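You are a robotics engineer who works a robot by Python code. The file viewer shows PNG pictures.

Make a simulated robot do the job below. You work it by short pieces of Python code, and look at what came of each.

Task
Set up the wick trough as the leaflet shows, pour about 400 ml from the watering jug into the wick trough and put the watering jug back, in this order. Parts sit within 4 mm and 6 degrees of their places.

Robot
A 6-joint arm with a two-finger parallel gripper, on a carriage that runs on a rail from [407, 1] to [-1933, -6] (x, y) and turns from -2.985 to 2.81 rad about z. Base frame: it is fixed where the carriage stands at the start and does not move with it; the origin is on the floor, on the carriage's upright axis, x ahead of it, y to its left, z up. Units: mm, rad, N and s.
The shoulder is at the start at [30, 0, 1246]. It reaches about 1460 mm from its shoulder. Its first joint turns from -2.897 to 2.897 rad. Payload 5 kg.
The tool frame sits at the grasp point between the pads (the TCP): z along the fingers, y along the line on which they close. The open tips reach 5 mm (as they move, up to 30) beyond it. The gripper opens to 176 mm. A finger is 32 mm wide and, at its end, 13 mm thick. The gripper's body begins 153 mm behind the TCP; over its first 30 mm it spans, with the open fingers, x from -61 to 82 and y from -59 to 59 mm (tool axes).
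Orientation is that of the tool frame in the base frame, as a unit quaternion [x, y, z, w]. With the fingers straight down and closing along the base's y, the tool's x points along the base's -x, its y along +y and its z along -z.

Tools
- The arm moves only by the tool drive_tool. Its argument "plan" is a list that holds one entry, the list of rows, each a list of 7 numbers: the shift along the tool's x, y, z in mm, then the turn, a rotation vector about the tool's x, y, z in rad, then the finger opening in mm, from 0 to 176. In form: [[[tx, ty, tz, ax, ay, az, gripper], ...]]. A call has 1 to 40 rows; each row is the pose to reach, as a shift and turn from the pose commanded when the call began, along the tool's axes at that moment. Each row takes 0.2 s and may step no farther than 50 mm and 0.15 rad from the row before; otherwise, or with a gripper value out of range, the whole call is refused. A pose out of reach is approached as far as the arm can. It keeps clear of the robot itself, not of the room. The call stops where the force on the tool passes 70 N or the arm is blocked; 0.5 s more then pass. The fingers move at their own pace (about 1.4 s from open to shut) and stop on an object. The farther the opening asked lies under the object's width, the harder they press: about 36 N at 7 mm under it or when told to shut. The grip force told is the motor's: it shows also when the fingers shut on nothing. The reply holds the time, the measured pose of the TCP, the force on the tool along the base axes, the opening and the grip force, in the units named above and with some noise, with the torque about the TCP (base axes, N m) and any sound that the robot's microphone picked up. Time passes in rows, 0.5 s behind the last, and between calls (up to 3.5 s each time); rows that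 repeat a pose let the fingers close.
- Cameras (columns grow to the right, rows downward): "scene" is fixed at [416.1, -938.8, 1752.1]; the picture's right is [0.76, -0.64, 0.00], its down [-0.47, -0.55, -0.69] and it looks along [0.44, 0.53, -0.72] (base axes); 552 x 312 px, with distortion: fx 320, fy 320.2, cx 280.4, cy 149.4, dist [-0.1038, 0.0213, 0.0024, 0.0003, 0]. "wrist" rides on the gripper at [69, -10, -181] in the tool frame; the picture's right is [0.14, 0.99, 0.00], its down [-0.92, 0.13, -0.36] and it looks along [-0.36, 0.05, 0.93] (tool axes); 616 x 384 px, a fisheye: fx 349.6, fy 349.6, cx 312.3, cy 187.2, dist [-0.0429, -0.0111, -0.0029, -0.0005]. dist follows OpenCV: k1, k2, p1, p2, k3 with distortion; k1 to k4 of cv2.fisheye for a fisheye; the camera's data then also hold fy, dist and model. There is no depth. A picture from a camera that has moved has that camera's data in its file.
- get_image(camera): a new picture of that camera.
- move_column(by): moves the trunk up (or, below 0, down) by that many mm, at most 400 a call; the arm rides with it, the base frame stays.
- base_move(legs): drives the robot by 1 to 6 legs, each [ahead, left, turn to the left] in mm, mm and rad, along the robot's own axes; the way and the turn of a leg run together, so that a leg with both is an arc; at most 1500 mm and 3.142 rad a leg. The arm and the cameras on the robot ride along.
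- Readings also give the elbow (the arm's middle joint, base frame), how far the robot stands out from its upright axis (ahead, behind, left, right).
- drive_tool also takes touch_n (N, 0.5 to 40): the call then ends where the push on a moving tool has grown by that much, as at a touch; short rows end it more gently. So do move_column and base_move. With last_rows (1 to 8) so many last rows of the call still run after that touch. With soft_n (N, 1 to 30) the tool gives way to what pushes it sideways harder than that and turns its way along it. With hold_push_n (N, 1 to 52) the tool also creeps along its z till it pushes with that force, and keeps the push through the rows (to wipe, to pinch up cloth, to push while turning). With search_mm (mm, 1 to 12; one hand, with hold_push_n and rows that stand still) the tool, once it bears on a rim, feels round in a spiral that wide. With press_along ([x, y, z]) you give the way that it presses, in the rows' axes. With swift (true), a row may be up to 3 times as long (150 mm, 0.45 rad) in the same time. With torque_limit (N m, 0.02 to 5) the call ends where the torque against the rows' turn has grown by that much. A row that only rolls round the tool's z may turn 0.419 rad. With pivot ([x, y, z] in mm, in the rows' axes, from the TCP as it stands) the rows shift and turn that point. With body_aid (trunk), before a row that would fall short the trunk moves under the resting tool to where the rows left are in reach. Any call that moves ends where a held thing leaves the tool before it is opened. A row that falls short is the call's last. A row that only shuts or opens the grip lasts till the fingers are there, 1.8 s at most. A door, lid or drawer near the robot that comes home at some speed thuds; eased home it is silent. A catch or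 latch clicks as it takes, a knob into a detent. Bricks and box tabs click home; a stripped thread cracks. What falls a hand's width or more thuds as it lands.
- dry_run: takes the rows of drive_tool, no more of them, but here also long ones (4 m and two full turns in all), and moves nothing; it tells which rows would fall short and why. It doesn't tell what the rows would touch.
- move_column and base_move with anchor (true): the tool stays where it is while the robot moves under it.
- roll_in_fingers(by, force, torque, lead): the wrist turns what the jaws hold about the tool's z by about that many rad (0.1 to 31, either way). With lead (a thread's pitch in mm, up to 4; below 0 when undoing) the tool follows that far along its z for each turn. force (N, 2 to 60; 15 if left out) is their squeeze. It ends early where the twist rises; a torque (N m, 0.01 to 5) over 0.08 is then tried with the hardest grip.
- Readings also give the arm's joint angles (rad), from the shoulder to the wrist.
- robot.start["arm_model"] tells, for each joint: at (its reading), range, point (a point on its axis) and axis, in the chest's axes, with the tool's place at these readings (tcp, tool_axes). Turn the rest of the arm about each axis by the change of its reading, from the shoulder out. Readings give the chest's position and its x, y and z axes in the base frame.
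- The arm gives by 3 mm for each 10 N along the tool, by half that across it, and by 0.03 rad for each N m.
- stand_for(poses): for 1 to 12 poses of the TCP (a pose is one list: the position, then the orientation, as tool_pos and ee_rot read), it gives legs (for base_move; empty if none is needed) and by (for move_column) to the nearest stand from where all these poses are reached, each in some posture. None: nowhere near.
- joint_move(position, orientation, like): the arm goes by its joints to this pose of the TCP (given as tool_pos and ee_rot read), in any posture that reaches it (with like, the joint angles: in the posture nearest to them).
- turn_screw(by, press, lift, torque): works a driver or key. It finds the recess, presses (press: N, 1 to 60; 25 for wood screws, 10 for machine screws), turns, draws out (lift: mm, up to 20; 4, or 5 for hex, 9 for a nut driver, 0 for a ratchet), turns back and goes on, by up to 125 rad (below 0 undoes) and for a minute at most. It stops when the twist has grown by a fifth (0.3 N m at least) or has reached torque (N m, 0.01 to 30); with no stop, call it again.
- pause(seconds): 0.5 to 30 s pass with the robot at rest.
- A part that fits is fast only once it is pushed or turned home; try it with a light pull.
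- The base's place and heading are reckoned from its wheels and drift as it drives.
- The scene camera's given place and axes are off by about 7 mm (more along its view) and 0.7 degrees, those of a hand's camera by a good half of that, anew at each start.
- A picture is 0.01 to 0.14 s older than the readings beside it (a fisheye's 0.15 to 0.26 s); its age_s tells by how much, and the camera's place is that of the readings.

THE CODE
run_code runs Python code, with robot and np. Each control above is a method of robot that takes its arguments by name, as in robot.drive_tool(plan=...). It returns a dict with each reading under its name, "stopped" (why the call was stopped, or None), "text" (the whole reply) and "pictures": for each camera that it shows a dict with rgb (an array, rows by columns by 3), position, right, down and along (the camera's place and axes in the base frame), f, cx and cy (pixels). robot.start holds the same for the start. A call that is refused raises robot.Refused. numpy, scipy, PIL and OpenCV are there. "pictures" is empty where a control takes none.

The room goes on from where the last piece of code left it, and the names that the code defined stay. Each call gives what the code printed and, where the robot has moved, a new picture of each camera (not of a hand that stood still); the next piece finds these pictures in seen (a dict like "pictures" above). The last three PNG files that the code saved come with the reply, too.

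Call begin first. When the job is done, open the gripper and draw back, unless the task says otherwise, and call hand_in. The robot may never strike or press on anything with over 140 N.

Request:
begin()

```text
The code runs in /workdir/runs/start0.
clock: 0.0
tool_pos: [406.0, -536.4, 1253.0]
ee_rot: [0.0, 1.0, 0.0, 0.0]
contact_force: [-0.3, 0.3, -0.2]
ft_torque: [0.03, 0.01, -0.01]
opening: 175.9
grip_force: 0.0
joint angles: [0.958, 0.339, 0.0, 1.902, 0.0, 0.899, -0.958]
elbow: [175.2, -214.0, 1845.0]
trunk travel left (down, up): [-213.0, 137.0]
robot x, y, heading: [-5.3, -0.4, -0.007]
stands out: [638.0, 2163.0, 354.0, 656.0]
chest position: [0.2, -0.4, 1247.0]
chest axes: [[1.0, 0.0, 0.0], [0.0, 1.0, 0.0], [0.0, 0.0, 1.0]]
at 0 s; pictures: scene, wrist
```

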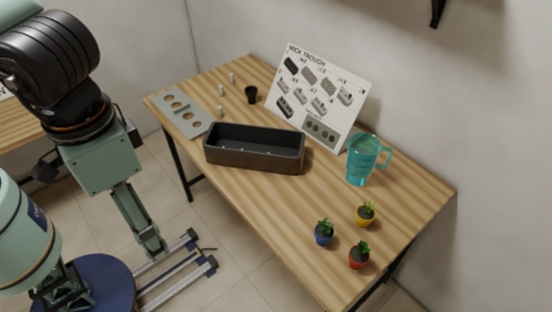

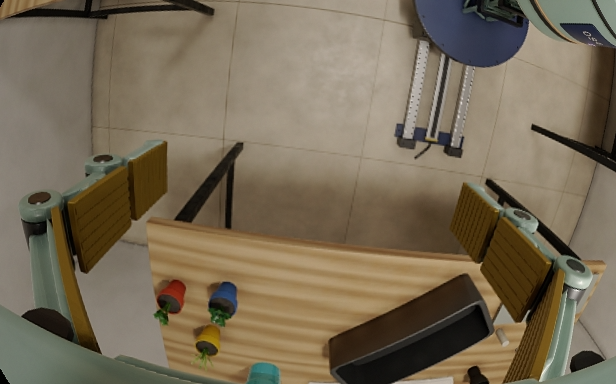

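```python
import json, cv2
from PIL import Image
def show(o,d=0):
    if isinstance(o,dict):
        for k,v in o.items():
            if isinstance(v,(dict,)):
                print(' '*d+k+':'); show(v,d+2)
            elif isinstance(v,np.ndarray) and v.size>50: print(' '*d+k, v.shape)
            else: print(' '*d+k, v)
show(robot.start)
print([m for m in dir(robot) if not m.startswith('_')])
im=robot.start['pictures']['scene']['rgb']
Image.fromarray(im[20:290,130:470]).resize((1360,1080),Image.LANCZOS).save('s.png')
```

```text
stopped None
text clock: 0.0
tool_pos: [406.0, -536.4, 1253.0]
ee_rot: [0.0, 1.0, 0.0, 0.0]
contact_force: [-0.3, 0.3, -0.2]
ft_torque: [0.03, 0.01, -0.01]
opening: 175.9
grip_force: 0.0
joint angles: [0.958, 0.339, 0.0, 1.902, 0.0, 0.899, -0.958]
elbow: [175.2, -214.0, 1845.0]
trunk travel left (down, up): [-213.0, 137.0]
robot x, y, heading: [-5.3, -0.4, -0.007]
stands out: [638.0, 2163.0, 354.0, 656.0]
chest position: [0.2, -0.4, 1247.0]
chest axes: [[1.0, 0.0, 0.0], [0.0, 1.0, 0.0], [0.0, 0.0, 1.0]]
clock 0.0
tool_pos [406.0, -536.4, 1253.0]
ee_rot [0.0, 1.0, 0.0, 0.0]
contact_force [-0.3, 0.3, -0.2]
ft_torque [0.03, 0.01, -0.01]
opening 175.9
grip_force 0.0
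joint angles [0.958, 0.339, 0.0, 1.902, 0.0, 0.899, -0.958]
elbow [175.2, -214.0, 1845.0]
trunk travel left (down, up) [-213.0, 137.0]
robot x, y, heading [-5.3, -0.4, -0.007]
stands out [638.0, 2163.0, 354.0, 656.0]
chest position [0.2, -0.4, 1247.0]
chest axes [[1.0, 0.0, 0.0], [0.0, 1.0, 0.0], [0.0, 0.0, 1.0]]
pictures:
  scene:
    position [ 416.1 -938.8 1752.1]
    right [ 0.7647 -0.6444  0.    ]
    down [-0.4666 -0.5537 -0.6897]
    along [ 0.4445  0.5274 -0.7241]
    f 320.0
    cx 280.4
    cy 149.4
    fy 320.2
    dist [-0.1038  0.0213  0.0024  0.0003  0.    ]
    model radial
    age_s 0.105
    rgb (312, 552, 3)
  wrist:
    position [ 337.3 -544.9 1435. ]
    right [-1.386e-01  9.904e-01  9.000e-04]
    down [0.9236 0.129  0.3609]
    along [ 0.3574  0.0508 -0.9325]
    f 349.6
    cx 312.3
    cy 187.2
    fy 349.6
    dist [-0.0429 -0.0111 -0.0029 -0.0005]
    model fisheye
    age_s 0.213
    rgb (384, 616, 3)
arm_model:
  at [0.95801, 0.33877, 0.0, 1.90328, -0.00017, 0.89954, -0.95819]
  range [[-2.86234, 2.86234], [-1.46608, 2.05949], [0.0, 0.0], [0.03491, 2.56563], [-2.86234, 2.86234], [-2.00713, 2.00713], [-3.00197, 3.00197]]
  point [[30.0, 0.0, -178.0], [30.0, 0.0, 0.0], [67.3, -53.0, 183.8], [178.6, -211.4, 597.7], [262.5, -330.7, 539.3], [406.5, -535.6, 340.4], [406.5, -535.6, 270.4]]
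  axis [[0.0, 0.0, -1.0], [0.8181, 0.5751, 0.0], [0.0, 0.0, 0.0], [0.8181, 0.5751, 0.0], [0.4503, -0.6406, -0.622], [0.8181, 0.5751, -0.0001], [-0.0001, 0.0, -1.0]]
  slides [False, False, False, False, False, False, False]
  tcp [406.5, -535.6, 7.4]
  tool_axes [[-1.0, -0.0001, 0.0001], [-0.0001, 1.0, 0.0], [-0.0001, 0.0, -1.0]]
['Refused', 'start']
at 0 s; pictures: s.png
```

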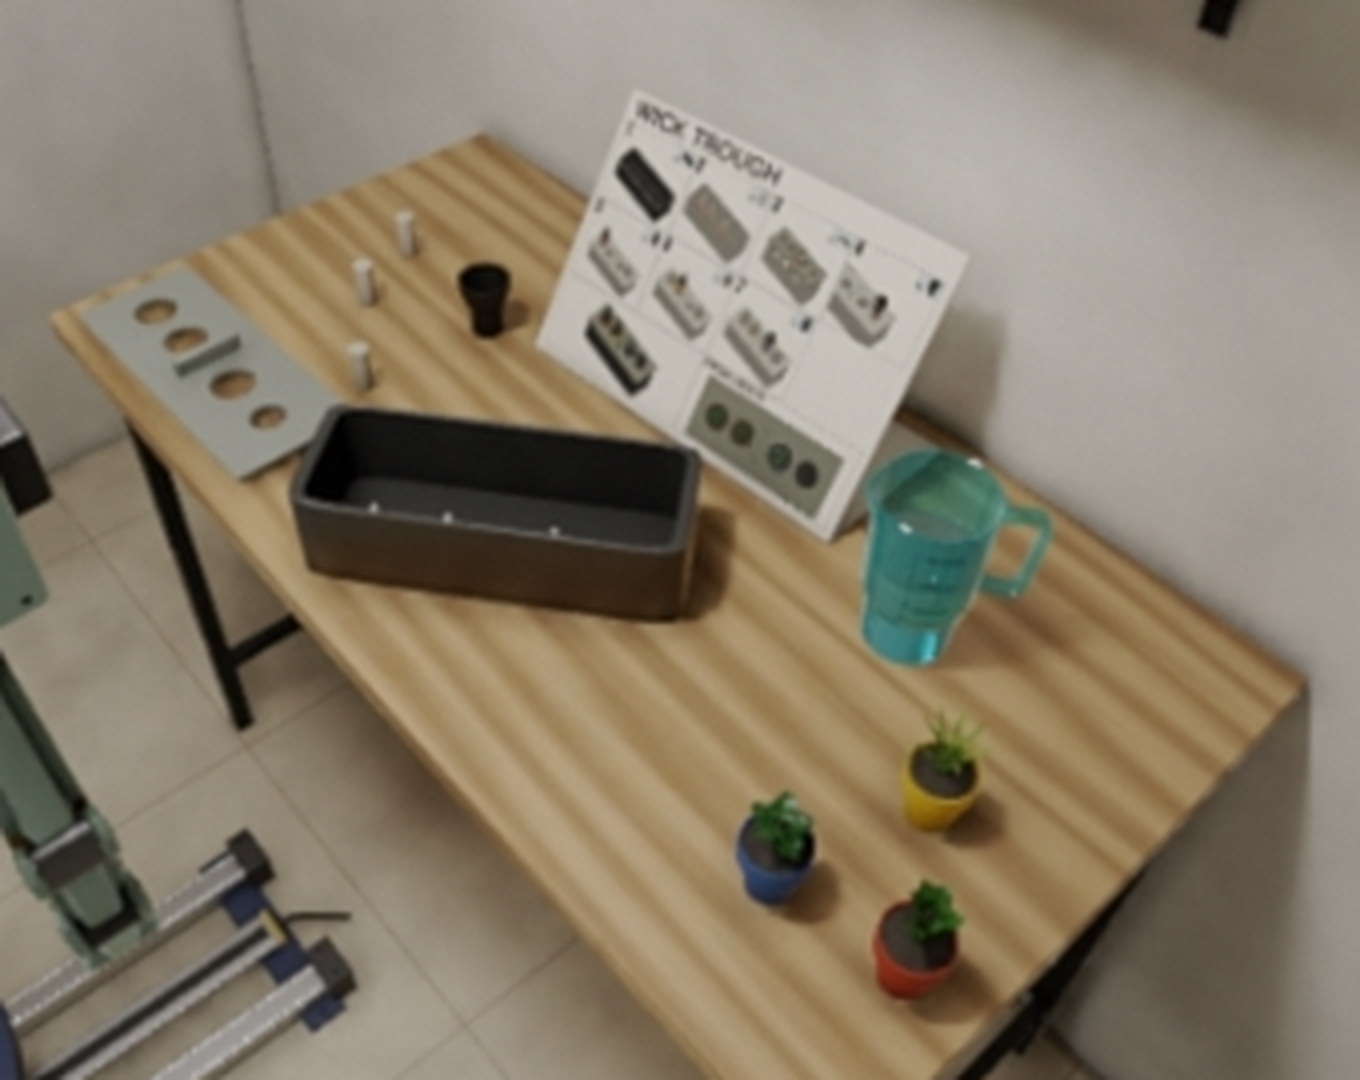

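```python
from scipy.spatial.transform import Rotation as Rot
np.set_printoptions(precision=1,suppress=True,linewidth=150)
def camR(c): return np.array([c['right'],c['down'],c['along']]).T
def Kof(c): return np.array([[c['f'],0,c['cx']],[0,c['fy'],c['cy']],[0,0,1.]])
def rays(c,uv):
    uv=np.array(uv,float).reshape(-1,1,2)
    if c['model']=='fisheye':
        x=(uv[:,0,0]-c['cx'])/c['f']; y=(uv[:,0,1]-c['cy'])/c['fy']
        td=np.hypot(x,y); th=td.copy(); k=c['dist']
        for i in range(30): th=td/(1+k[0]*th**2+k[1]*th**4+k[2]*th**6+k[3]*th**8)
        s=np.sin(th)/np.maximum(td,1e-9)
        d=np.c_[x*s,y*s,np.cos(th)]
    else:
        n=cv2.undistortPointsIter(uv,Kof(c),np.array(c['dist']),None,None,(3,100,1e-9)).reshape(-1,2)
        d=np.c_[n,np.ones(len(n))]
    d=d@camR(c).T
    return d/np.linalg.norm(d,axis=1,keepdims=True)
def proj(c,P):
    P=np.array(P,float).reshape(-1,3)
    q=(P-np.array(c['position']))@camR(c)
    if c['model']=='fisheye':
        r=np.hypot(q[:,0],q[:,1]); th=np.arctan2(r,q[:,2]); k=c['dist']
        td=th*(1+k[0]*th**2+k[1]*th**4+k[2]*th**6+k[3]*th**8)
        s=td/np.maximum(r,1e-9)
        return np.c_[c['cx']+c['f']*q[:,0]*s,c['cy']+c['fy']*q[:,1]*s]
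    return cv2.projectPoints(q,np.zeros(3),np.zeros(3),Kof(c),np.array(c['dist']))[0].reshape(-1,2)
def onz(c,uv,z):
    d=rays(c,uv); p=np.array(c['position'])
    return p+d*((z-p[2])/d[:,2])[:,None]
def tri(obs):
    A=np.zeros((3,3));b=np.zeros(3)
    for c,uv in obs:
        d=rays(c,uv)[0];M=np.eye(3)-np.outer(d,d);A+=M;b+=M@np.array(c['position'])
    P=np.linalg.solve(A,b)
    return P,[np.round(proj(c,P)[0]-uv,1) for c,uv in obs]
S0=robot.start['pictures']['scene'];W0=robot.start['pictures']['wrist']
def s(u,v): return (130+(u+.5)/4-.5,20+(v+.5)/4-.5)
print(tri([(S0,s(50,318)),(W0,(605,261))]))
print(tri([(S0,s(775,842)),(W0,(223,304))]))
print(tri([(S0,s(917,937)),(W0,(170,302))]))
print(tri([(S0,s(295,490)),(W0,(478,305))]))
for n,uv in dict(c1=s(50,318),c2=s(485,133),c3=s(1308,678),jug=s(905,640),blue=s(770,885),red=s(903,980),yel=s(932,812),fil=s(488,328),w1=s(407,253),w2=s(366,300),w3=s(362,385),l1=s(540,347),l2=s(832,540),lid1=s(82,312),lid2=s(187,267),lid3=s(240,477),t1=s(310,572),t2=s(680,618)).items():
    print(n,onz(S0,uv,750),onz(S0,uv,800))
```

```text
(array([691.8, 433.7, 821. ]), [array([-0.2, -0.2]), array([-0.3, -0. ])])
(array([ 817.8, -658.6,  906.8]), [array([-0.1,  0.8]), array([0.5, 1.1])])
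(array([ 840.3, -777.1,  907.8]), [array([-0.1,  0.6]), array([0.3, 0.8])])
(array([ 716.1, -165.2,  966.3]), [array([-0. , -0.2]), array([-0.3, -0.2])])
c1 [[712.8 535.6 750. ]] [[698. 462. 800.]]
c2 [[1422.1  537.8  750. ]] [[1371.9  464.1  800. ]]
c3 [[1428.2 -827.2  750. ]] [[1377.7 -832.7  800. ]]
jug [[1154.5 -530.1  750. ]] [[1117.6 -550.5  800. ]]
blue [[ 862.1 -631.2  750. ]] [[ 839.9 -646.6  800. ]]
red [[ 884.3 -762.9  750. ]] [[ 860.9 -771.7  800. ]]
yel [[1023.5 -675.5  750. ]] [[ 993.1 -688.6  800. ]]
fil [[1135.1  140.5  750. ]] [[1099.2   86.7  800. ]]
w1 [[1149.6  346.   750. ]] [[1113.   281.9  800. ]]
w2 [[1049.1  292.   750. ]] [[1017.6  230.6  800. ]]
w3 [[952.7 150.  750. ]] [[926.   95.7 800. ]]
l1 [[1161.7   67.7  750. ]] [[1124.5   17.5  800. ]]
l2 [[1198.4 -389.9  750. ]] [[1159.4 -417.3  800. ]]
lid1 [[750.9 518.9 750. ]] [[734.2 446.2 800. ]]
lid2 [[904.1 517.4 750. ]] [[879.8 444.7 800. ]]
lid3 [[760.9 105.1 750. ]] [[743.7  53.  800. ]]
t1 [[747.7 -69.6 750. ]] [[ 731.2 -112.9  800. ]]
t2 [[1001.9 -364.   750. ]] [[ 972.7 -392.7  800. ]]
at 0 s; pictures: none, as the robot has not moved
```

```python
ST={'r':robot.start}
def upd(r):
    if 'tool_pos' in r: ST['r']=r
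    return r
def pose():
    r=ST['r']; return np.array(r['tool_pos'],float),Rot.from_quat(r['ee_rot'])
def brief(r):
    print('t',r.get('clock'),'pos',r.get('tool_pos'),'q',r.get('ee_rot'),'F',r.get('contact_force'),'T',r.get('ft_torque'),'open',r.get('opening'),'g',r.get('grip_force'),'stop',r.get('stopped'))
    known=['clock','tool_pos','ee_rot','contact_force','ft_torque','opening','grip_force','joint angles','elbow','trunk travel','robot x','stands out','chest']
    for l in r['text'].split('\n'):
        if l.strip() and not any(l.startswith(k) for k in known): print('   >',l)
RD=Rot.from_quat([0,1,0,0])
def Rdown(yaw=0,tilt=0):
    # yaw about base z (deg); tilt: fingers lean toward the yawed +x
    return Rot.from_euler('z',yaw,degrees=True)*Rot.from_euler('y',-tilt,degrees=True)*RD
G={'g':176.}
def rows_to(way,step=40,astep=0.12,p0=None,R0=None):
    if p0 is None: p0,R0=pose()
    rows=[];pp,Rp=p0,R0
    for p,R,g in way:
        p=np.array(p,float); rv=(Rp.inv()*R).as_rotvec()
        n=max(1,int(np.ceil(max(np.linalg.norm(p-pp)/step,np.linalg.norm(rv)/astep))))
        for i in range(1,n+1):
            pi=pp+(p-pp)*i/n; Ri=Rp*Rot.from_rotvec(rv*i/n)
            rows.append([*map(float,R0.inv().apply(pi-p0)),*map(float,(R0.inv()*Ri).as_rotvec()),float(g)])
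        pp,Rp=p,R
    return rows
def dry(way):
    rows=rows_to(way,step=1e4,astep=1.0)
    r=robot.dry_run(plan=[rows]); print(r['text']); return r
dry([((800,-300,1253),Rdown(),176),((950,-215,1100),Rdown(0,35),176)])
r=robot.stand_for(poses=[[950,-215,1100,*Rdown(0,35).as_quat()],[1100,-550,950,0,1,0,0],[1100,300,860,0,1,0,0]]);print(r['text'])
```

```text
every row is in reach
legs: [[371.8, 1.2, 0.0]]
by: -100.0
at 0 s; pictures: scene, wrist
```

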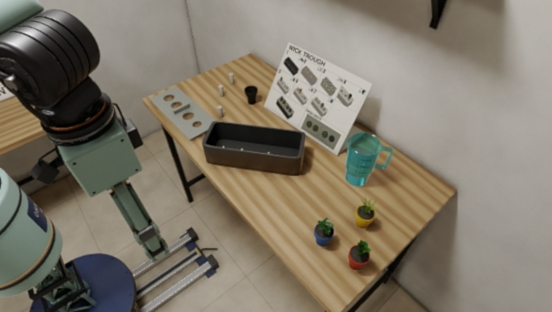

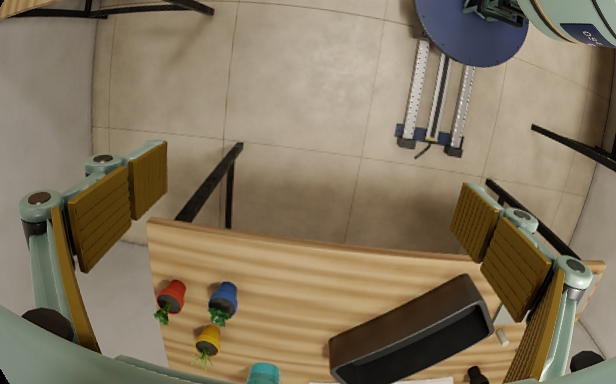

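```python
def go(way,step=40,astep=0.12,hold=0,quiet=False,**kw):
    rows=rows_to(way,step,astep)
    rows+= [rows[-1]]*hold
    if len(rows)>40:
        raise ValueError('too many rows %d'%len(rows))
    r=upd(robot.drive_tool(plan=[rows],**kw)); G['g']=way[-1][2]
    if not quiet or r['stopped']: brief(r)
    return r
PICS={}
def snap(name=None,cam='wrist'):
    r=robot.get_image(camera=cam); c=r['pictures'][cam]
    c['tool']=pose()
    if name: PICS[name]=c
    return c
def crop(c,x0,y0,x1,y1,k,fn,rot=False,grid=0,gain=1.0,gamma=1.0):
    im=c['rgb'][y0:y1,x0:x1].astype(np.float32)
    im=np.clip(((im/255)**gamma)*gain*255,0,255).astype(np.uint8)
    im=cv2.resize(im,None,fx=k,fy=k,interpolation=cv2.INTER_CUBIC)
    if grid:
        for x in range((x0//grid+1)*grid,x1,grid):
            X=int((x-x0+.5)*k); cv2.line(im,(X,0),(X,8),(255,0,255),1); cv2.putText(im,str(x),(X-12,20),0,0.4,(255,0,255),1)
        for y in range((y0//grid+1)*grid,y1,grid):
            Y=int((y-y0+.5)*k); cv2.line(im,(0,Y),(8,Y),(255,0,255),1); cv2.putText(im,str(y),(10,Y+4),0,0.4,(255,0,255),1)
    if rot: im=im[::-1,::-1]
    Image.fromarray(np.ascontiguousarray(im)).save(fn)
r=upd(robot.base_move(legs=[[260,0,0]])); print(r['text'])
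go([((900,-215,1200),Rdown(0,20),176)],hold=2)
c=snap('L0'); crop(c,0,0,616,384,2,'a.png',rot=True)
```

```text
clock: 2.1
tool_pos: [665.2, -533.6, 1252.8]
ee_rot: [-0.001, 1.0, -0.001, -0.001]
contact_force: [0.0, -0.3, 0.2]
ft_torque: [-0.02, -0.01, 0.0]
opening: 175.9
grip_force: 0.1
joint angles: [0.958, 0.339, 0.0, 1.902, -0.002, 0.901, -0.958]
elbow: [436.7, -210.6, 1843.8]
trunk travel left (down, up): [-213.0, 137.0]
robot x, y, heading: [257.9, 0.6, 0.005]
stands out: [476.0, 2420.0, 354.0, 655.0]
chest position: [256.6, 1.1, 1246.2]
chest axes: [[1.0, 0.0037, -0.0001], [-0.0037, 1.0, 0.0], [0.0001, 0.0, 1.0]]
t 4.7 pos [903.4, -211.7, 1202.0] q [-0.001, 0.985, -0.002, 0.172] F [-0.3, -1.2, -0.7] T [-0.03, 0.0, 0.02] open 175.9 g 0.0 stop None
   > mean force: [0.49, 0.9, -0.26]
   > joints allow a turn about the tool's z of: [3.665, -2.269]
at 5 s; pictures: scene, wrist, a.png
```

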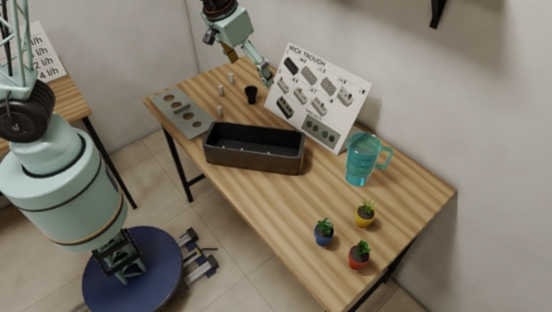

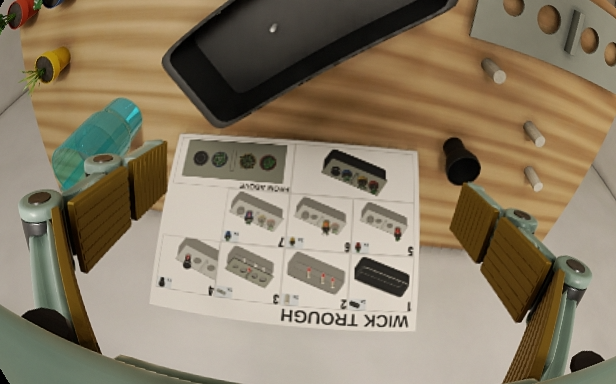

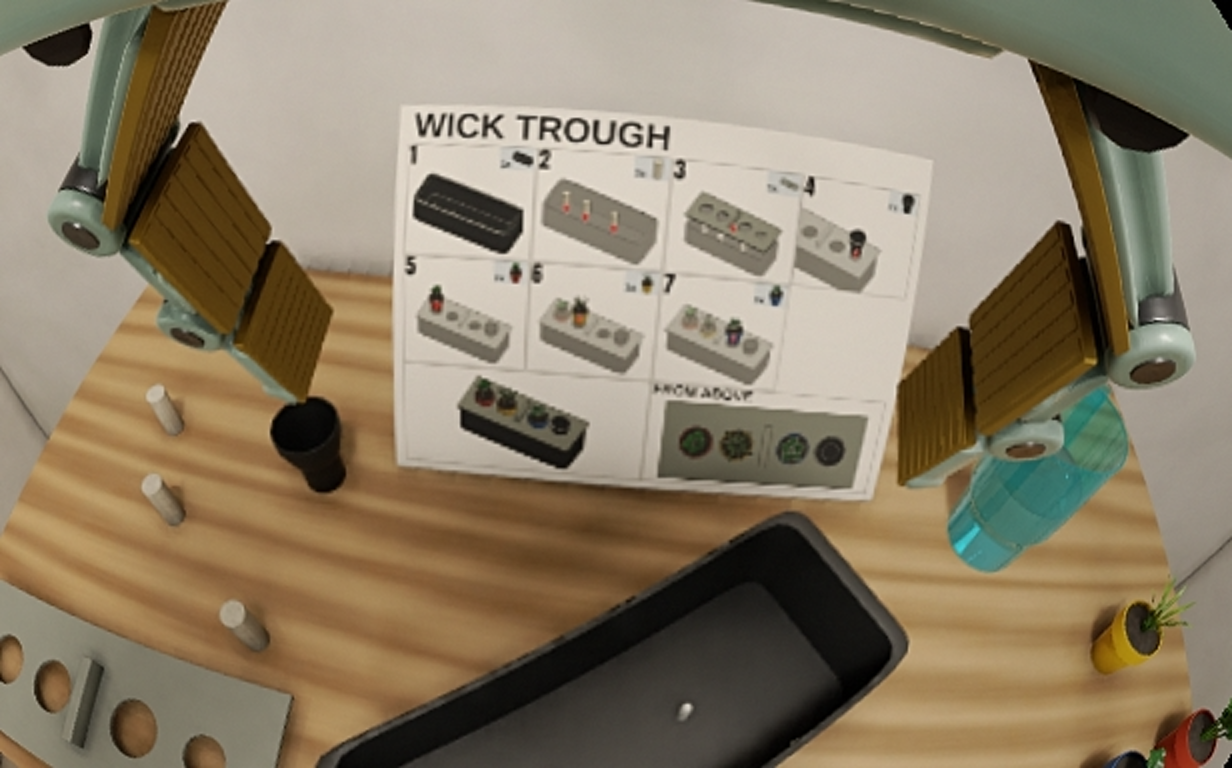

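```python
c=PICS['L0']
def w(u,v): return (615-((u+.5)/2-.5),383-((v+.5)/2-.5))
LC=[]
for a,b in [((636,90),(402,105)),((969,257),(932,160)),((832,540),(872,499)),((538,347),(398,465))]:
    P,e=tri([(S0,s(*a)),(c,w(*b))]); LC.append(P); print(P,e)
for n,a,b in [('w1',(405,216),(157,394)),('w2',(364,264),(152,485)),('w3',(359,346),(233,612)),('fil',(484,279),(306,428)),('pin3',(554,530),(688,708))]:
    print(n,tri([(S0,s(*a)),(c,w(*b))]))
for i in range(3):
    r=upd(robot.pause(seconds=0.5)); print(r['tool_pos'],r['ee_rot'],r['robot x, y, heading'],r['chest position'])
```

```text
[1236.5  -17.8 1115. ] [array([-0.1, -1.8]), array([-1.6, -4.1])]
[1264.8 -432.3 1112.6] [array([ 0.4, -1.5]), array([-0.3, -3.3])]
[1124.4 -443.5  849. ] [array([ 0.5, -0.5]), array([ 0.3, -1.4])]
[1103.2  -12.5  832.7] [array([ 0.7, -0.6]), array([ 0.6, -2. ])]
w1 (array([1118.5,  279.4,  857.2]), [array([ 0.5, -0.3]), array([ 0.6, -1.3])])
w2 (array([1013. ,  213.4,  865. ]), [array([-0.1,  0. ]), array([-0.2,  0.2])])
w3 (array([912.6,  58.8, 886.6]), [array([ 0.1, -0. ]), array([ 0.2, -0.2])])
fil (array([1078.4,   51. ,  903.9]), [array([ 0.6, -0.5]), array([ 0.6, -1.9])])
pin3 (array([ 911. , -283.3,  877.8]), [array([ 0.5, -0.3]), array([ 0.7, -1.4])])
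[903.5, -211.8, 1202.1] [0.0, 0.985, 0.0, 0.174] [257.9, -1.7, 0.007] [257.2, 1.0, 1245.4]
[903.5, -211.8, 1202.1] [-0.001, 0.985, 0.0, 0.174] [257.9, -1.7, 0.007] [257.2, 1.0, 1245.4]
[903.5, -211.8, 1202.1] [-0.001, 0.985, 0.0, 0.174] [257.9, -1.7, 0.007] [257.2, 1.0, 1245.4]
at 6 s; pictures: scene, wrist
```

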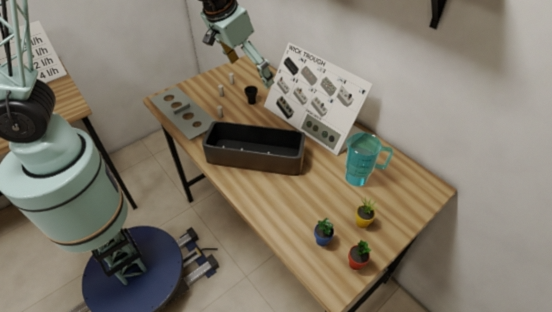

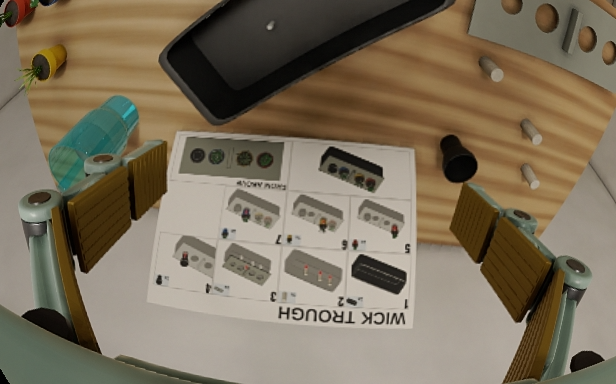

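```python
CAMP=np.array([69,-10,-181.]); CAMA=np.array([-0.3574,0.0508,0.9325])
def look_pose(P,dist,yaw,tilt):
    R=Rdown(yaw,tilt)
    cam=np.array(P,float)-dist*R.apply(CAMA)
    return cam-R.apply(CAMP),R
def snap(name=None,cam='wrist',wait=0.6):
    if wait: upd(robot.pause(seconds=wait))
    r=robot.get_image(camera=cam); c=r['pictures'][cam]
    c['tool']=pose()
    if name: PICS[name]=c
    return c
for i,P in enumerate([(1195,-115,1010),(1210,-325,1010)]):
    p,R=look_pose(P,290,4,35); print(p)
    go([(p,R,176)],hold=1)
    c=snap('L%d'%(i+1)); crop(c,130,20,490,340,4,'a%d.png'%i,rot=True)
```

```text
[1115.9 -125.3 1063.4]
t 8.7 pos [1112.5, -124.8, 1064.9] q [-0.032, 0.953, 0.012, 0.301] F [0.3, -0.9, -0.3] T [0.0, -0.04, 0.01] open 175.9 g 0.0 stop None
   > joints allow a turn about the tool's z of: [5.585, -0.349]
[1130.9 -335.3 1063.4]
t 11.1 pos [1130.3, -337.0, 1063.5] q [-0.033, 0.953, 0.014, 0.3] F [-0.3, 0.0, -0.6] T [0.06, -0.01, 0.04] open 175.9 g 0.0 stop None
   > joints allow a turn about the tool's z of: [4.887, -1.047]
at 12 s; pictures: scene, wrist, a0.png, a1.png
```

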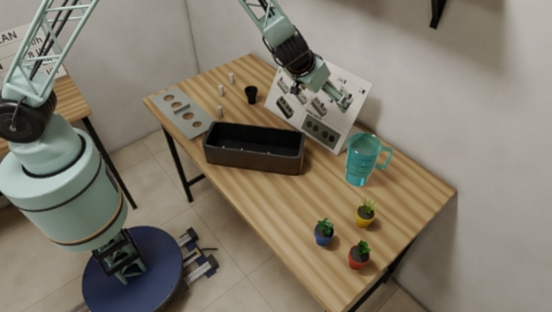

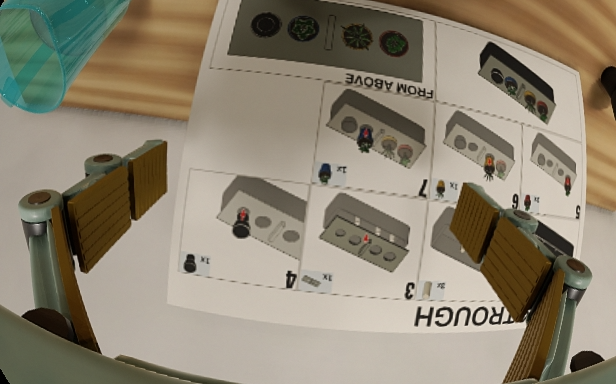

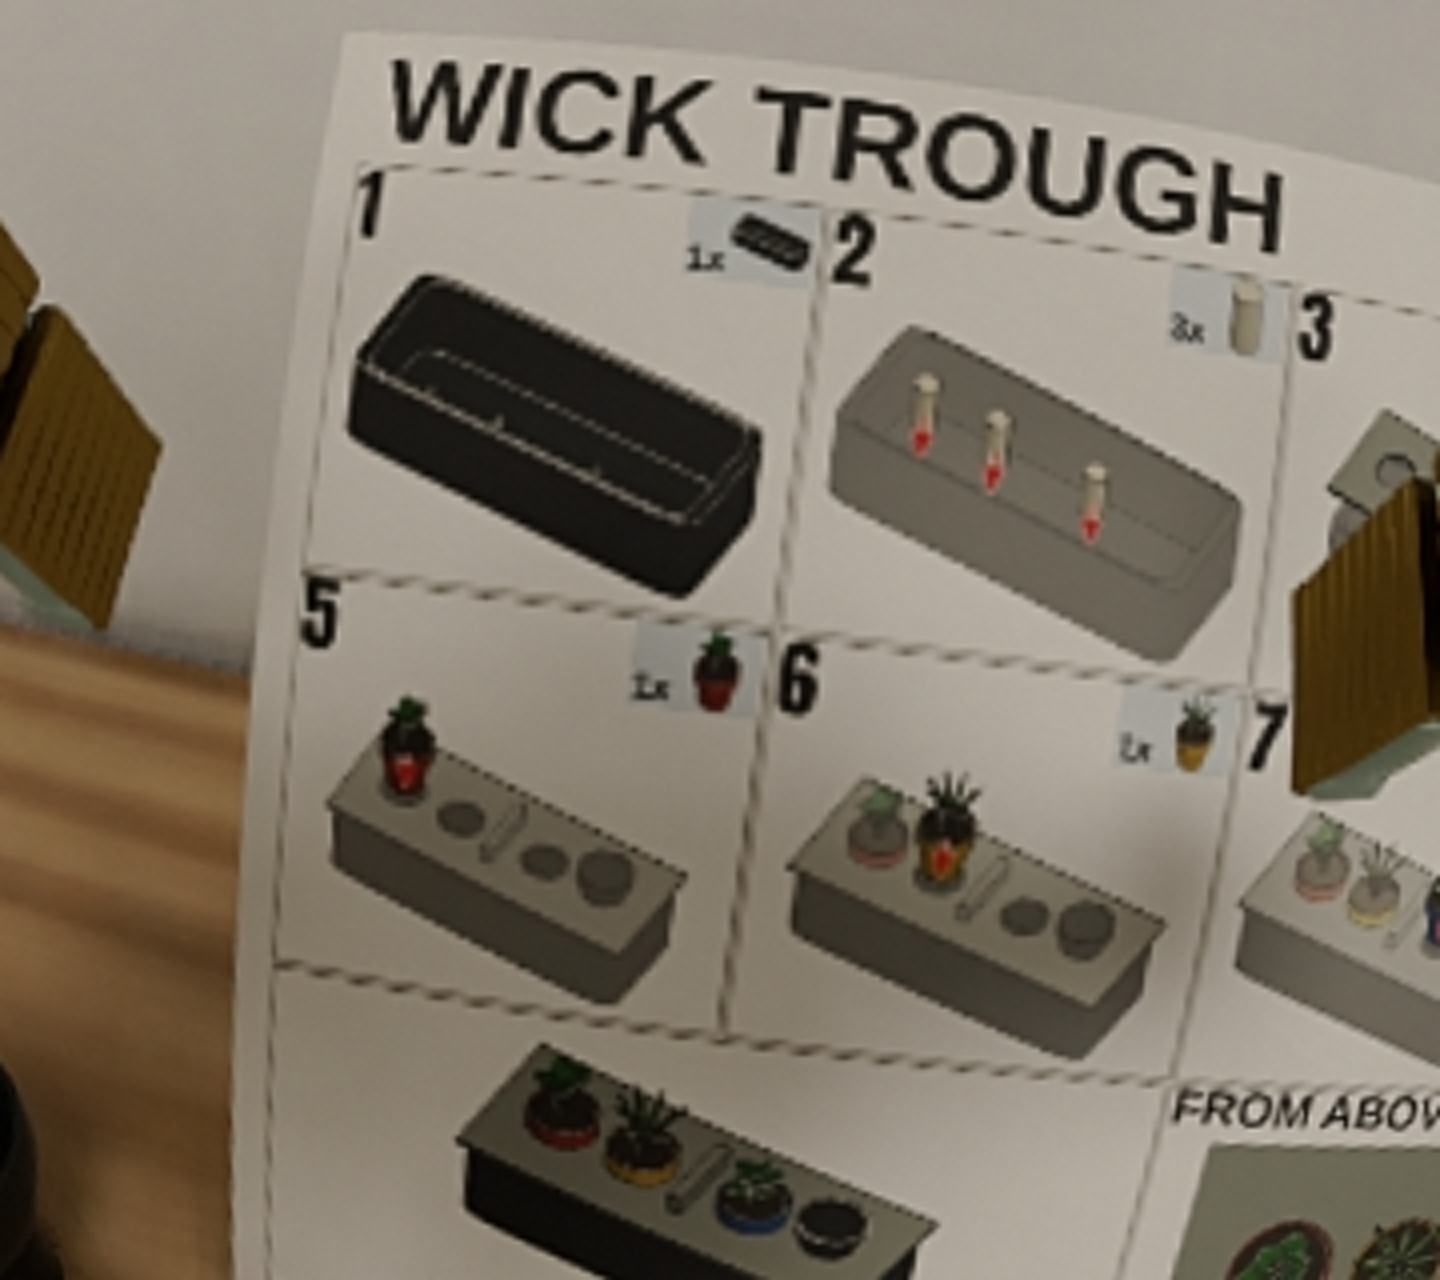

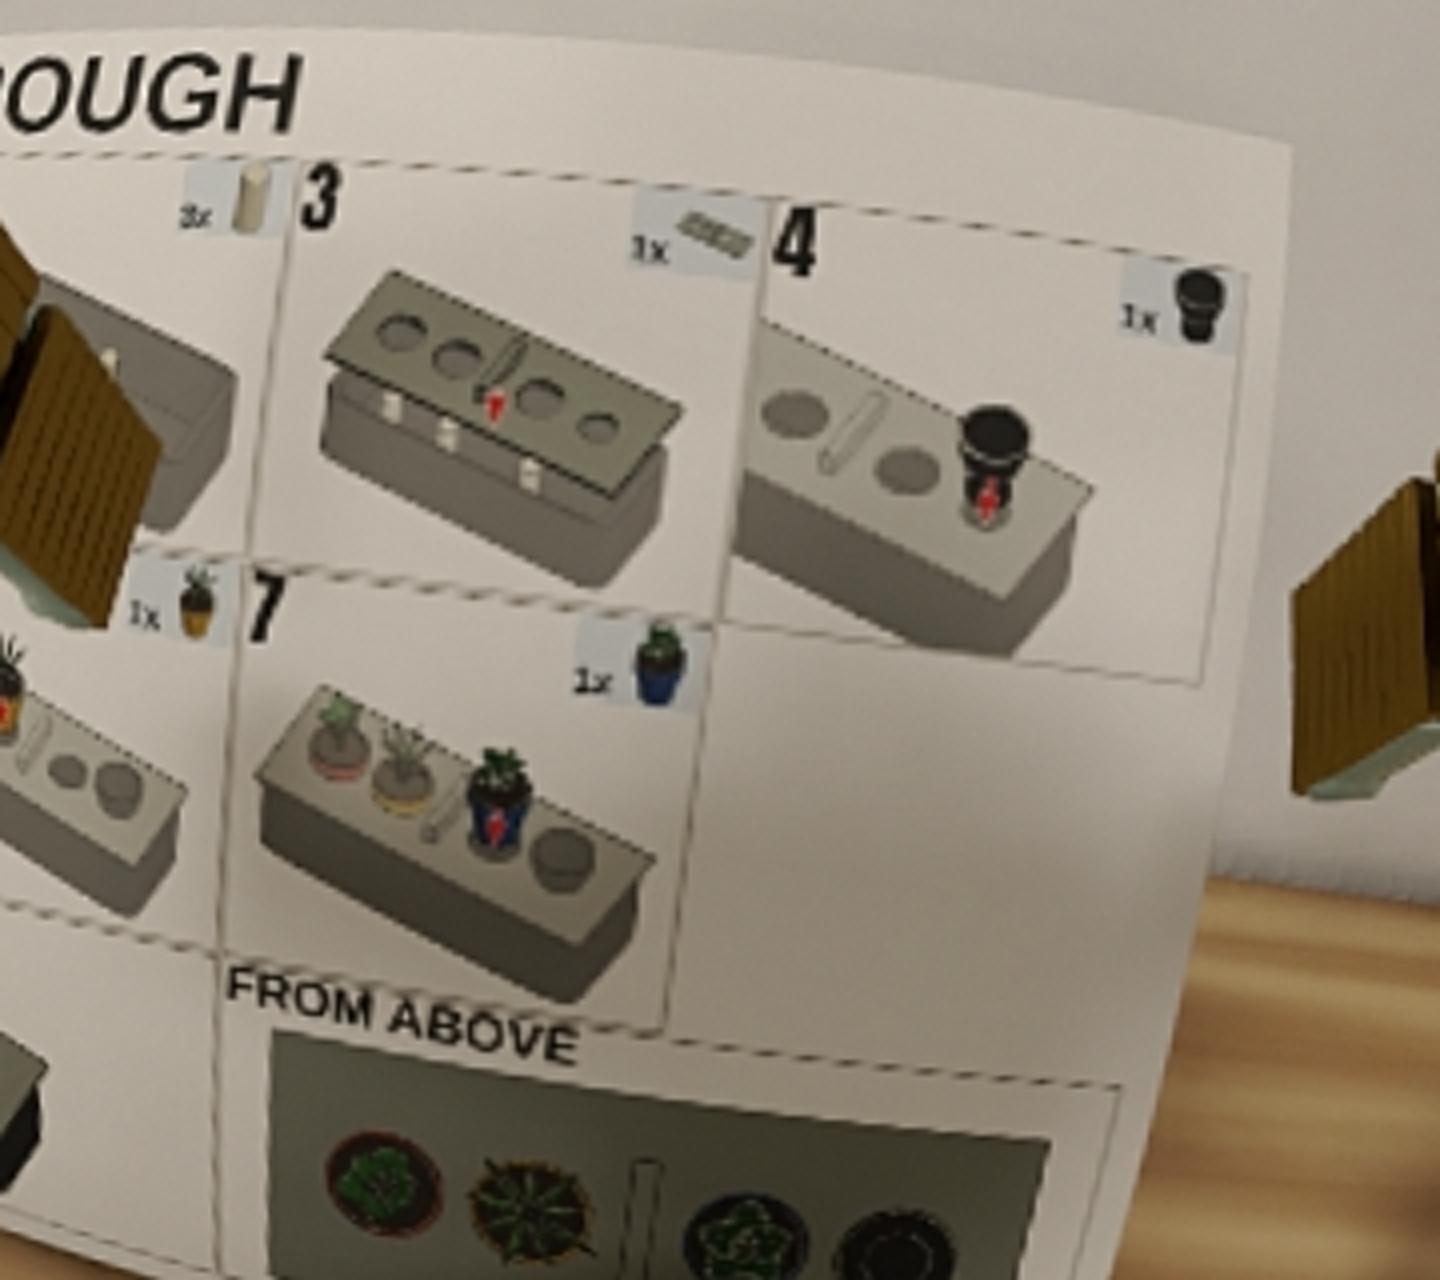

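```python
def J(): print('J',ST['r']['joint angles'],'elbow',ST['r']['elbow'],'chest',ST['r']['chest position'])
J()
go([((1000,-300,1150),Rdown(0,15),176),((900,-200,1130),Rdown(0,0),176)],hold=1);J()
c=snap('T0'); crop(c,0,0,616,384,2,'a.png',grid=50,gamma=0.7)
```

```text
J [0.499, 0.703, 0.0, 1.883, 1.506, 0.314, -1.981] elbow [685.7, -213.8, 1709.6] chest [257.2, 0.9, 1245.4]
t 14.3 pos [900.9, -204.6, 1127.6] q [-0.001, 1.0, 0.0, 0.002] F [1.0, 0.4, -0.5] T [-0.04, 0.01, -0.03] open 175.9 g 0.1 stop None
   > joints allow a turn about the tool's z of: [3.316, -2.618]
J [0.326, 0.456, 0.0, 2.039, 0.002, 0.644, -0.326] elbow [596.7, -102.4, 1810.2] chest [257.1, 1.1, 1245.4]
at 15 s; pictures: scene, wrist, a.png
```

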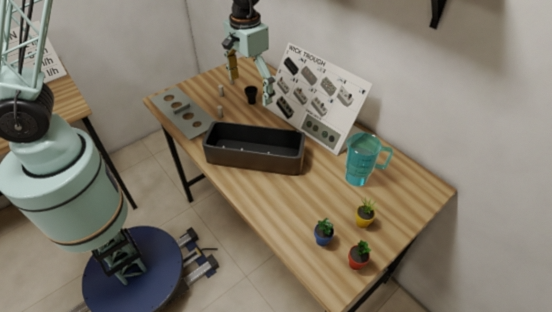

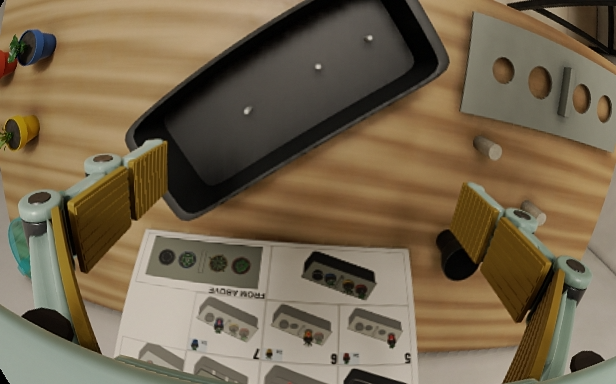

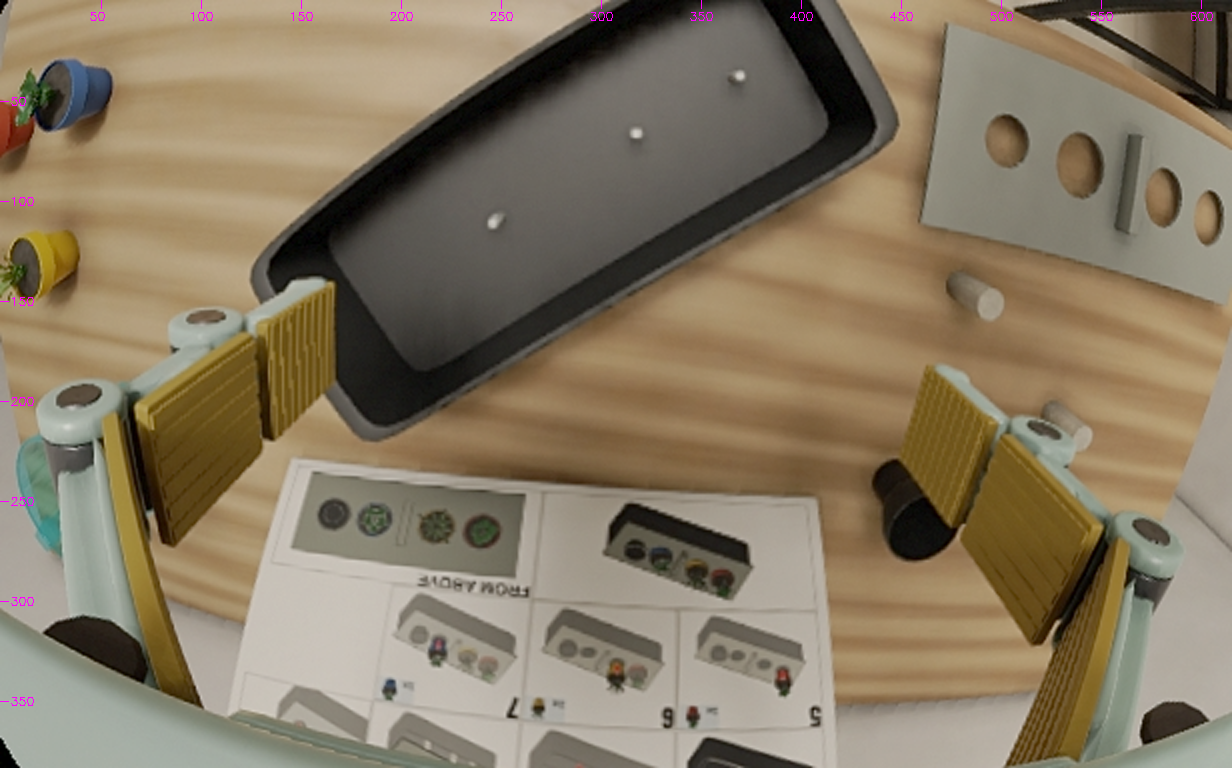

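```python
def settle(t=0.5): return upd(robot.pause(seconds=t))
def mv(p,R,g=None,step=40,astep=0.12,quiet=True,wait=0.5,**kw):
    if g is None: g=G['g']
    p=np.array(p,float)
    while True:
        rows=rows_to([(p,R,g)],step,astep)
        if len(rows)<=38: break
        r=upd(robot.drive_tool(plan=[rows[:30]],**kw))
        if r['stopped']: brief(r); return r
        settle()
    r=upd(robot.drive_tool(plan=[rows+[rows[-1]]],**kw)); G['g']=g
    if r['stopped'] or not quiet: brief(r)
    if wait: 
        settle(wait)
        pp,RR=pose()
        e=pp-p; ea=np.degrees((RR*R.inv()).as_rotvec())
        if not quiet or np.linalg.norm(e)>2 or np.linalg.norm(ea)>0.7: print('  at',pp,'err',e,ea,'J',ST['r']['joint angles'])
    return r
print(pose()[0])
TC=np.array([865,-210,860.])
views=[(0,0),(60,0),(120,0),(145,0),(30,0),(-60,0),(-120,0),(-170,0)]
for i,(y,t) in enumerate(views):
    p,R=look_pose(TC,380,y,t)
    if i==4: mv(p,Rdown(90))
    mv(p,R,176,quiet=False)
    snap('C%d'%i)
ims=[PICS['C%d'%i]['rgb'] for i in range(8)]
Image.fromarray(np.vstack([np.hstack(ims[0:2]),np.hstack(ims[2:4])])).save('a.png')
Image.fromarray(np.vstack([np.hstack(ims[4:6]),np.hstack(ims[6:8])])).save('b.png')
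```

```text
[ 901.1 -204.7 1127.4]
t 16.2 pos [795.7, -217.9, 1034.6] q [-0.001, 1.0, -0.002, -0.001] F [0.1, -0.6, 0.3] T [-0.01, -0.02, -0.04] open 175.9 g 0.0 stop None
   > joints allow a turn about the tool's z of: [3.316, -2.618]
  at [ 795.9 -217.9 1034.6] err [-2.3  1.4  1.2] [-0.2  0.3  0.1] J [0.405, 0.499, 0.0, 2.292, -0.017, 0.354, -0.387]
t 19.7 pos [842.1, -272.2, 1033.1] q [-0.499, 0.867, 0.001, -0.001] F [0.3, 1.0, 0.7] T [0.0, -0.04, -0.04] open 175.9 g 0.1 stop None
   > joints allow a turn about the tool's z of: [4.538, -1.396]
  at [ 842.2 -272.2 1032.9] err [ 2.5  0.3 -0.4] [ 0.   0.2 -0.3] J [0.461, 0.553, 0.0, 2.157, 0.0, 0.431, -1.501]
t 23.2 pos [905.7, -262.3, 1033.9] q [0.866, -0.501, 0.002, 0.001] F [0.1, 0.2, 0.8] T [0.0, 0.04, 0.02] open 175.9 g 0.0 stop None
   > joints allow a turn about the tool's z of: [5.411, -0.524]
  at [ 905.7 -262.3 1034. ] err [-0.8  0.9  0.7] [-0.1 -0.1 -0.3] J [0.405, 0.599, 0.0, 2.037, -0.002, 0.503, -2.491]
t 25.7 pos [923.8, -239.6, 1033.9] q [0.955, -0.297, 0.001, 0.0] F [-0.3, 0.0, 0.3] T [0.0, 0.03, 0.01] open 175.9 g 0.0 stop None
   > joints allow a turn about the tool's z of: [5.934, 0.0]
  at [ 923.7 -239.7 1033.8] err [-1.4  1.   0.5] [-0.  -0.1  0.4] J [0.367, 0.607, 0.0, 2.018, 0.0, 0.513, -2.899]
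  at [ 814.4 -253.2 1033. ] err [ 2.6 -1.7 -0.3] [-0.2 -0.2 -0.2] J [0.45, 0.524, 0.0, 2.232, -0.005, 0.382, -2.012]
t 32.0 pos [810.6, -250.4, 1033.0] q [-0.256, 0.967, 0.001, -0.002] F [-0.3, -0.5, 0.3] T [0.02, -0.03, 0.0] open 175.9 g 0.1 stop None
   > joints allow a turn about the tool's z of: [4.014, -1.92]
  at [ 810.7 -250.3 1033. ] err [-1.1  1.2 -0.3] [0.1 0.3 0. ] J [0.45, 0.524, 0.0, 2.236, 0.0, 0.387, -0.97]
t 36.6 pos [823.7, -158.2, 1033.4] q [0.501, 0.866, 0.001, 0.002] F [0.0, 0.5, 0.1] T [-0.04, 0.0, -0.01] open 175.9 g 0.1 stop None
   > joints allow a turn about the tool's z of: [2.269, -3.665]
  at [ 823.6 -158.1 1033.4] err [ 0.1 -1.3  0.1] [ 0.1 -0.3  0.1] J [0.293, 0.504, 0.0, 2.286, 0.007, 0.346, 0.75]
t 40.3 pos [889.9, -148.7, 1034.9] q [0.866, 0.5, -0.001, 0.0] F [-0.1, -1.2, -0.4] T [0.1, 0.01, -0.02] open 175.9 g 0.1 stop None
   > joints allow a turn about the tool's z of: [1.047, -4.887]
  at [ 889.9 -148.6 1034.8] err [-0.4 -1.1  1.5] [0.2 0.1 0. ] J [0.246, 0.555, 0.0, 2.149, 0.003, 0.438, 1.85]
t 44.1 pos [927.0, -186.8, 1030.9] q [0.996, 0.087, 0.0, -0.001] F [-0.5, 0.0, -0.2] T [-0.03, 0.04, 0.04] open 175.9 g 0.0 stop None
   > joints allow a turn about the tool's z of: [0.349, -5.585]
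  at [ 927.  -186.8 1030.8] err [-2.2  2.4 -2.5] [ 0.1  0.  -0. ] J [0.288, 0.599, 0.0, 2.046, -0.002, 0.497, 2.684]
at 45 s; pictures: scene, wrist, a.png, b.png
```

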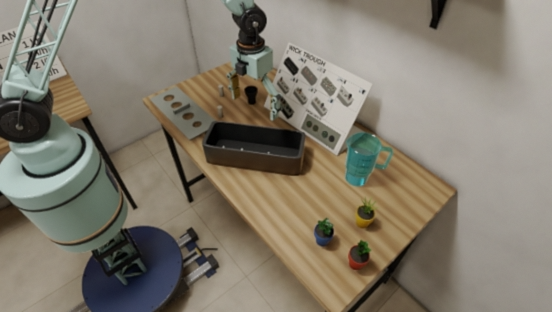

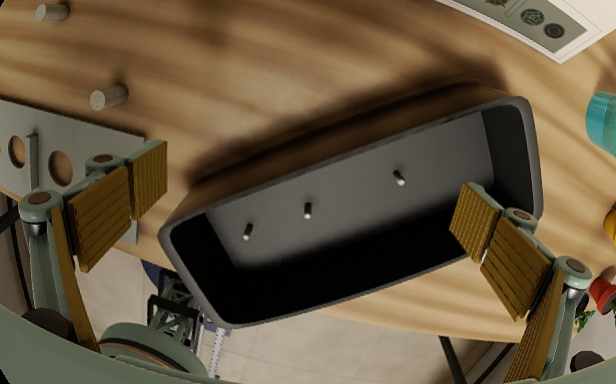

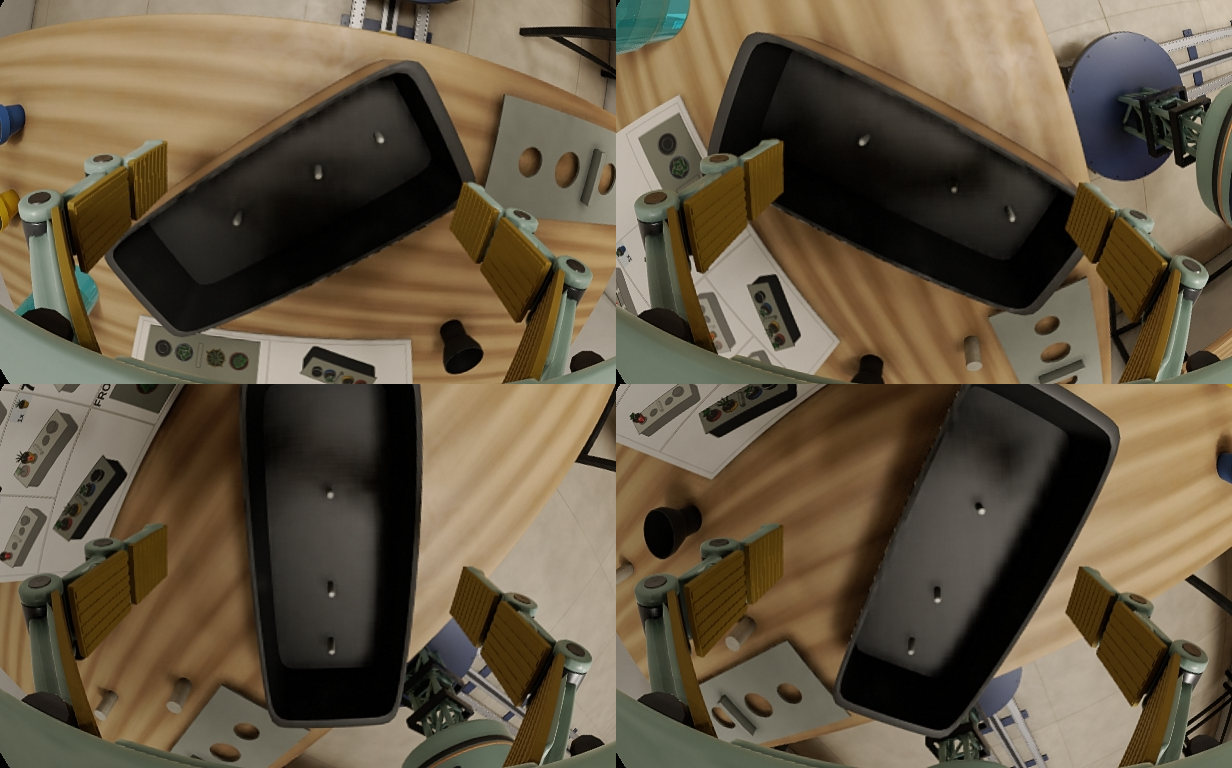

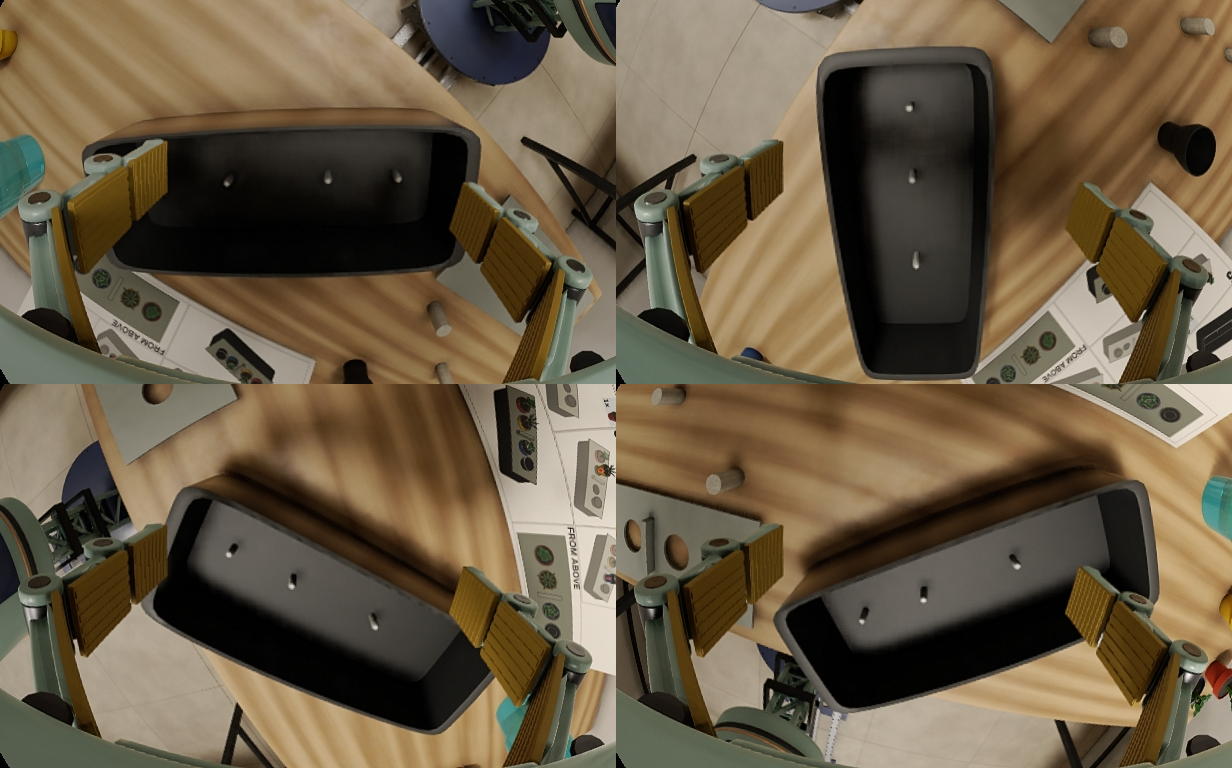

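```python
pins0=[]
for a,b,c_ in [((380,140),(318,176),(237,221))]: pass
obs={'C0':[(380,140),(318,176),(237,221)],'C1':[(396,219),(338,189),(245,143)],'C2':[(332,267),(331,210),(330,111)],'C3':[(295,267),(321,214),(366,126)],
'C4':[(398,180),(328,180),(226,184)],'C5':[(293,108),(297,181),(301,267)],'C6':[(229,170),(292,202),(377,243)],'C7':[(246,237),(307,215),(402,182)]}
for k in range(3):
    P,e=tri([(PICS[n],o[k]) for n,o in obs.items()]); pins0.append(P); print(P,e)
def tiles(items,h=14,k=8,cols=8,fn='a.png',gamma=0.7,marks=None):
    T=[]
    for idx,(c,uv) in enumerate(items):
        u,v=int(round(uv[0])),int(round(uv[1]))
        im=cv2.copyMakeBorder(c['rgb'],100,100,100,100,cv2.BORDER_CONSTANT)[v-h+100:v+h+101,u-h+100:u+h+101]
        im=np.clip((im/255.)**gamma*255,0,255).astype(np.uint8)
        im=cv2.resize(im,None,fx=k,fy=k,interpolation=cv2.INTER_CUBIC)
        X=int((uv[0]-u+h+.5)*k);Y=int((uv[1]-v+h+.5)*k)
        cv2.circle(im,(X,Y),1,(255,0,0),-1)
        if marks is not None:
            for m in marks[idx]:
                cv2.circle(im,(int((m[0]-u+h+.5)*k),int((m[1]-v+h+.5)*k)),1,(0,255,0),-1)
        cv2.putText(im,'%d,%d'%(u,v),(2,12),0,0.4,(255,255,0),1)
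        im[0,:]=255;im[:,0]=255
        T.append(im)
    while len(T)%cols: T.append(np.zeros_like(T[0]))
    Image.fromarray(np.vstack([np.hstack(T[i:i+cols]) for i in range(0,len(T),cols)])).save(fn)
tiles([(PICS[n],proj(PICS[n],pins0[k])[0]) for k in range(3) for n in obs],h=13,k=7)
for n in obs:
    c=PICS[n];p,R=c['tool']; print(n,R.inv().apply(np.array(c['position'])-p),np.round(R.inv().apply(c['along']),4).tolist(),np.round(R.inv().apply(c['right']),4).tolist())
```

```text
[ 794.8 -152.8  887.3] [array([-1.1, -1.1]), array([-2.3, -0.2]), array([-1.6,  0.2]), array([-1.7,  1.3]), array([-0.8, -0.9]), array([-2.2,  0.3]), array([-0.6,  0.6]), array([-1.2, -0.2])]
[ 840.7 -208.2  886.7] [array([-1.7, -1. ]), array([-2.5,  0.3]), array([-1.3, -0.5]), array([-1.5,  2. ]), array([-1.4,  0.7]), array([-2.8, -1. ]), array([-0.7, -0.4]), array([-0.8,  0. ])]
[ 906.1 -287.9  887.3] [array([-2.5,  1.5]), array([-1.6,  0.1]), array([-1.8, -0.7]), array([-2.3,  1.1]), array([-0.7, -0.5]), array([-2.5, -0.5]), array([-1.9, -0.1]), array([-1.6, -0.5])]
C0 [  68.9  -10.3 -182.3] [-0.3614, 0.0526, 0.9309] [0.1362, 0.9907, -0.0031]
C1 [  70.3   -8.2 -181.9] [-0.3579, 0.0506, 0.9325] [0.1378, 0.9905, -0.0007]
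C2 [  68.6   -9.5 -181.8] [-0.3573, 0.051, 0.9326] [0.1391, 0.9903, -0.0009]
C3 [  70.8   -8.2 -180.6] [-0.3597, 0.0502, 0.9318] [0.1372, 0.9906, -0.0003]
C4 [  70.   -10.3 -180.3] [-0.3605, 0.0517, 0.9314] [0.1392, 0.9903, -0.0011]
C5 [  68.9   -9.2 -179.8] [-0.359, 0.0483, 0.932] [0.1374, 0.9906, 0.0016]
C6 [  69.1  -11.3 -180.4] [-0.3599, 0.0515, 0.9315] [0.1389, 0.9903, -0.0011]
C7 [  69.3  -10.4 -182. ] [-0.3611, 0.0534, 0.931] [0.1405, 0.99, -0.0022]
at 45 s; pictures: a.png
```

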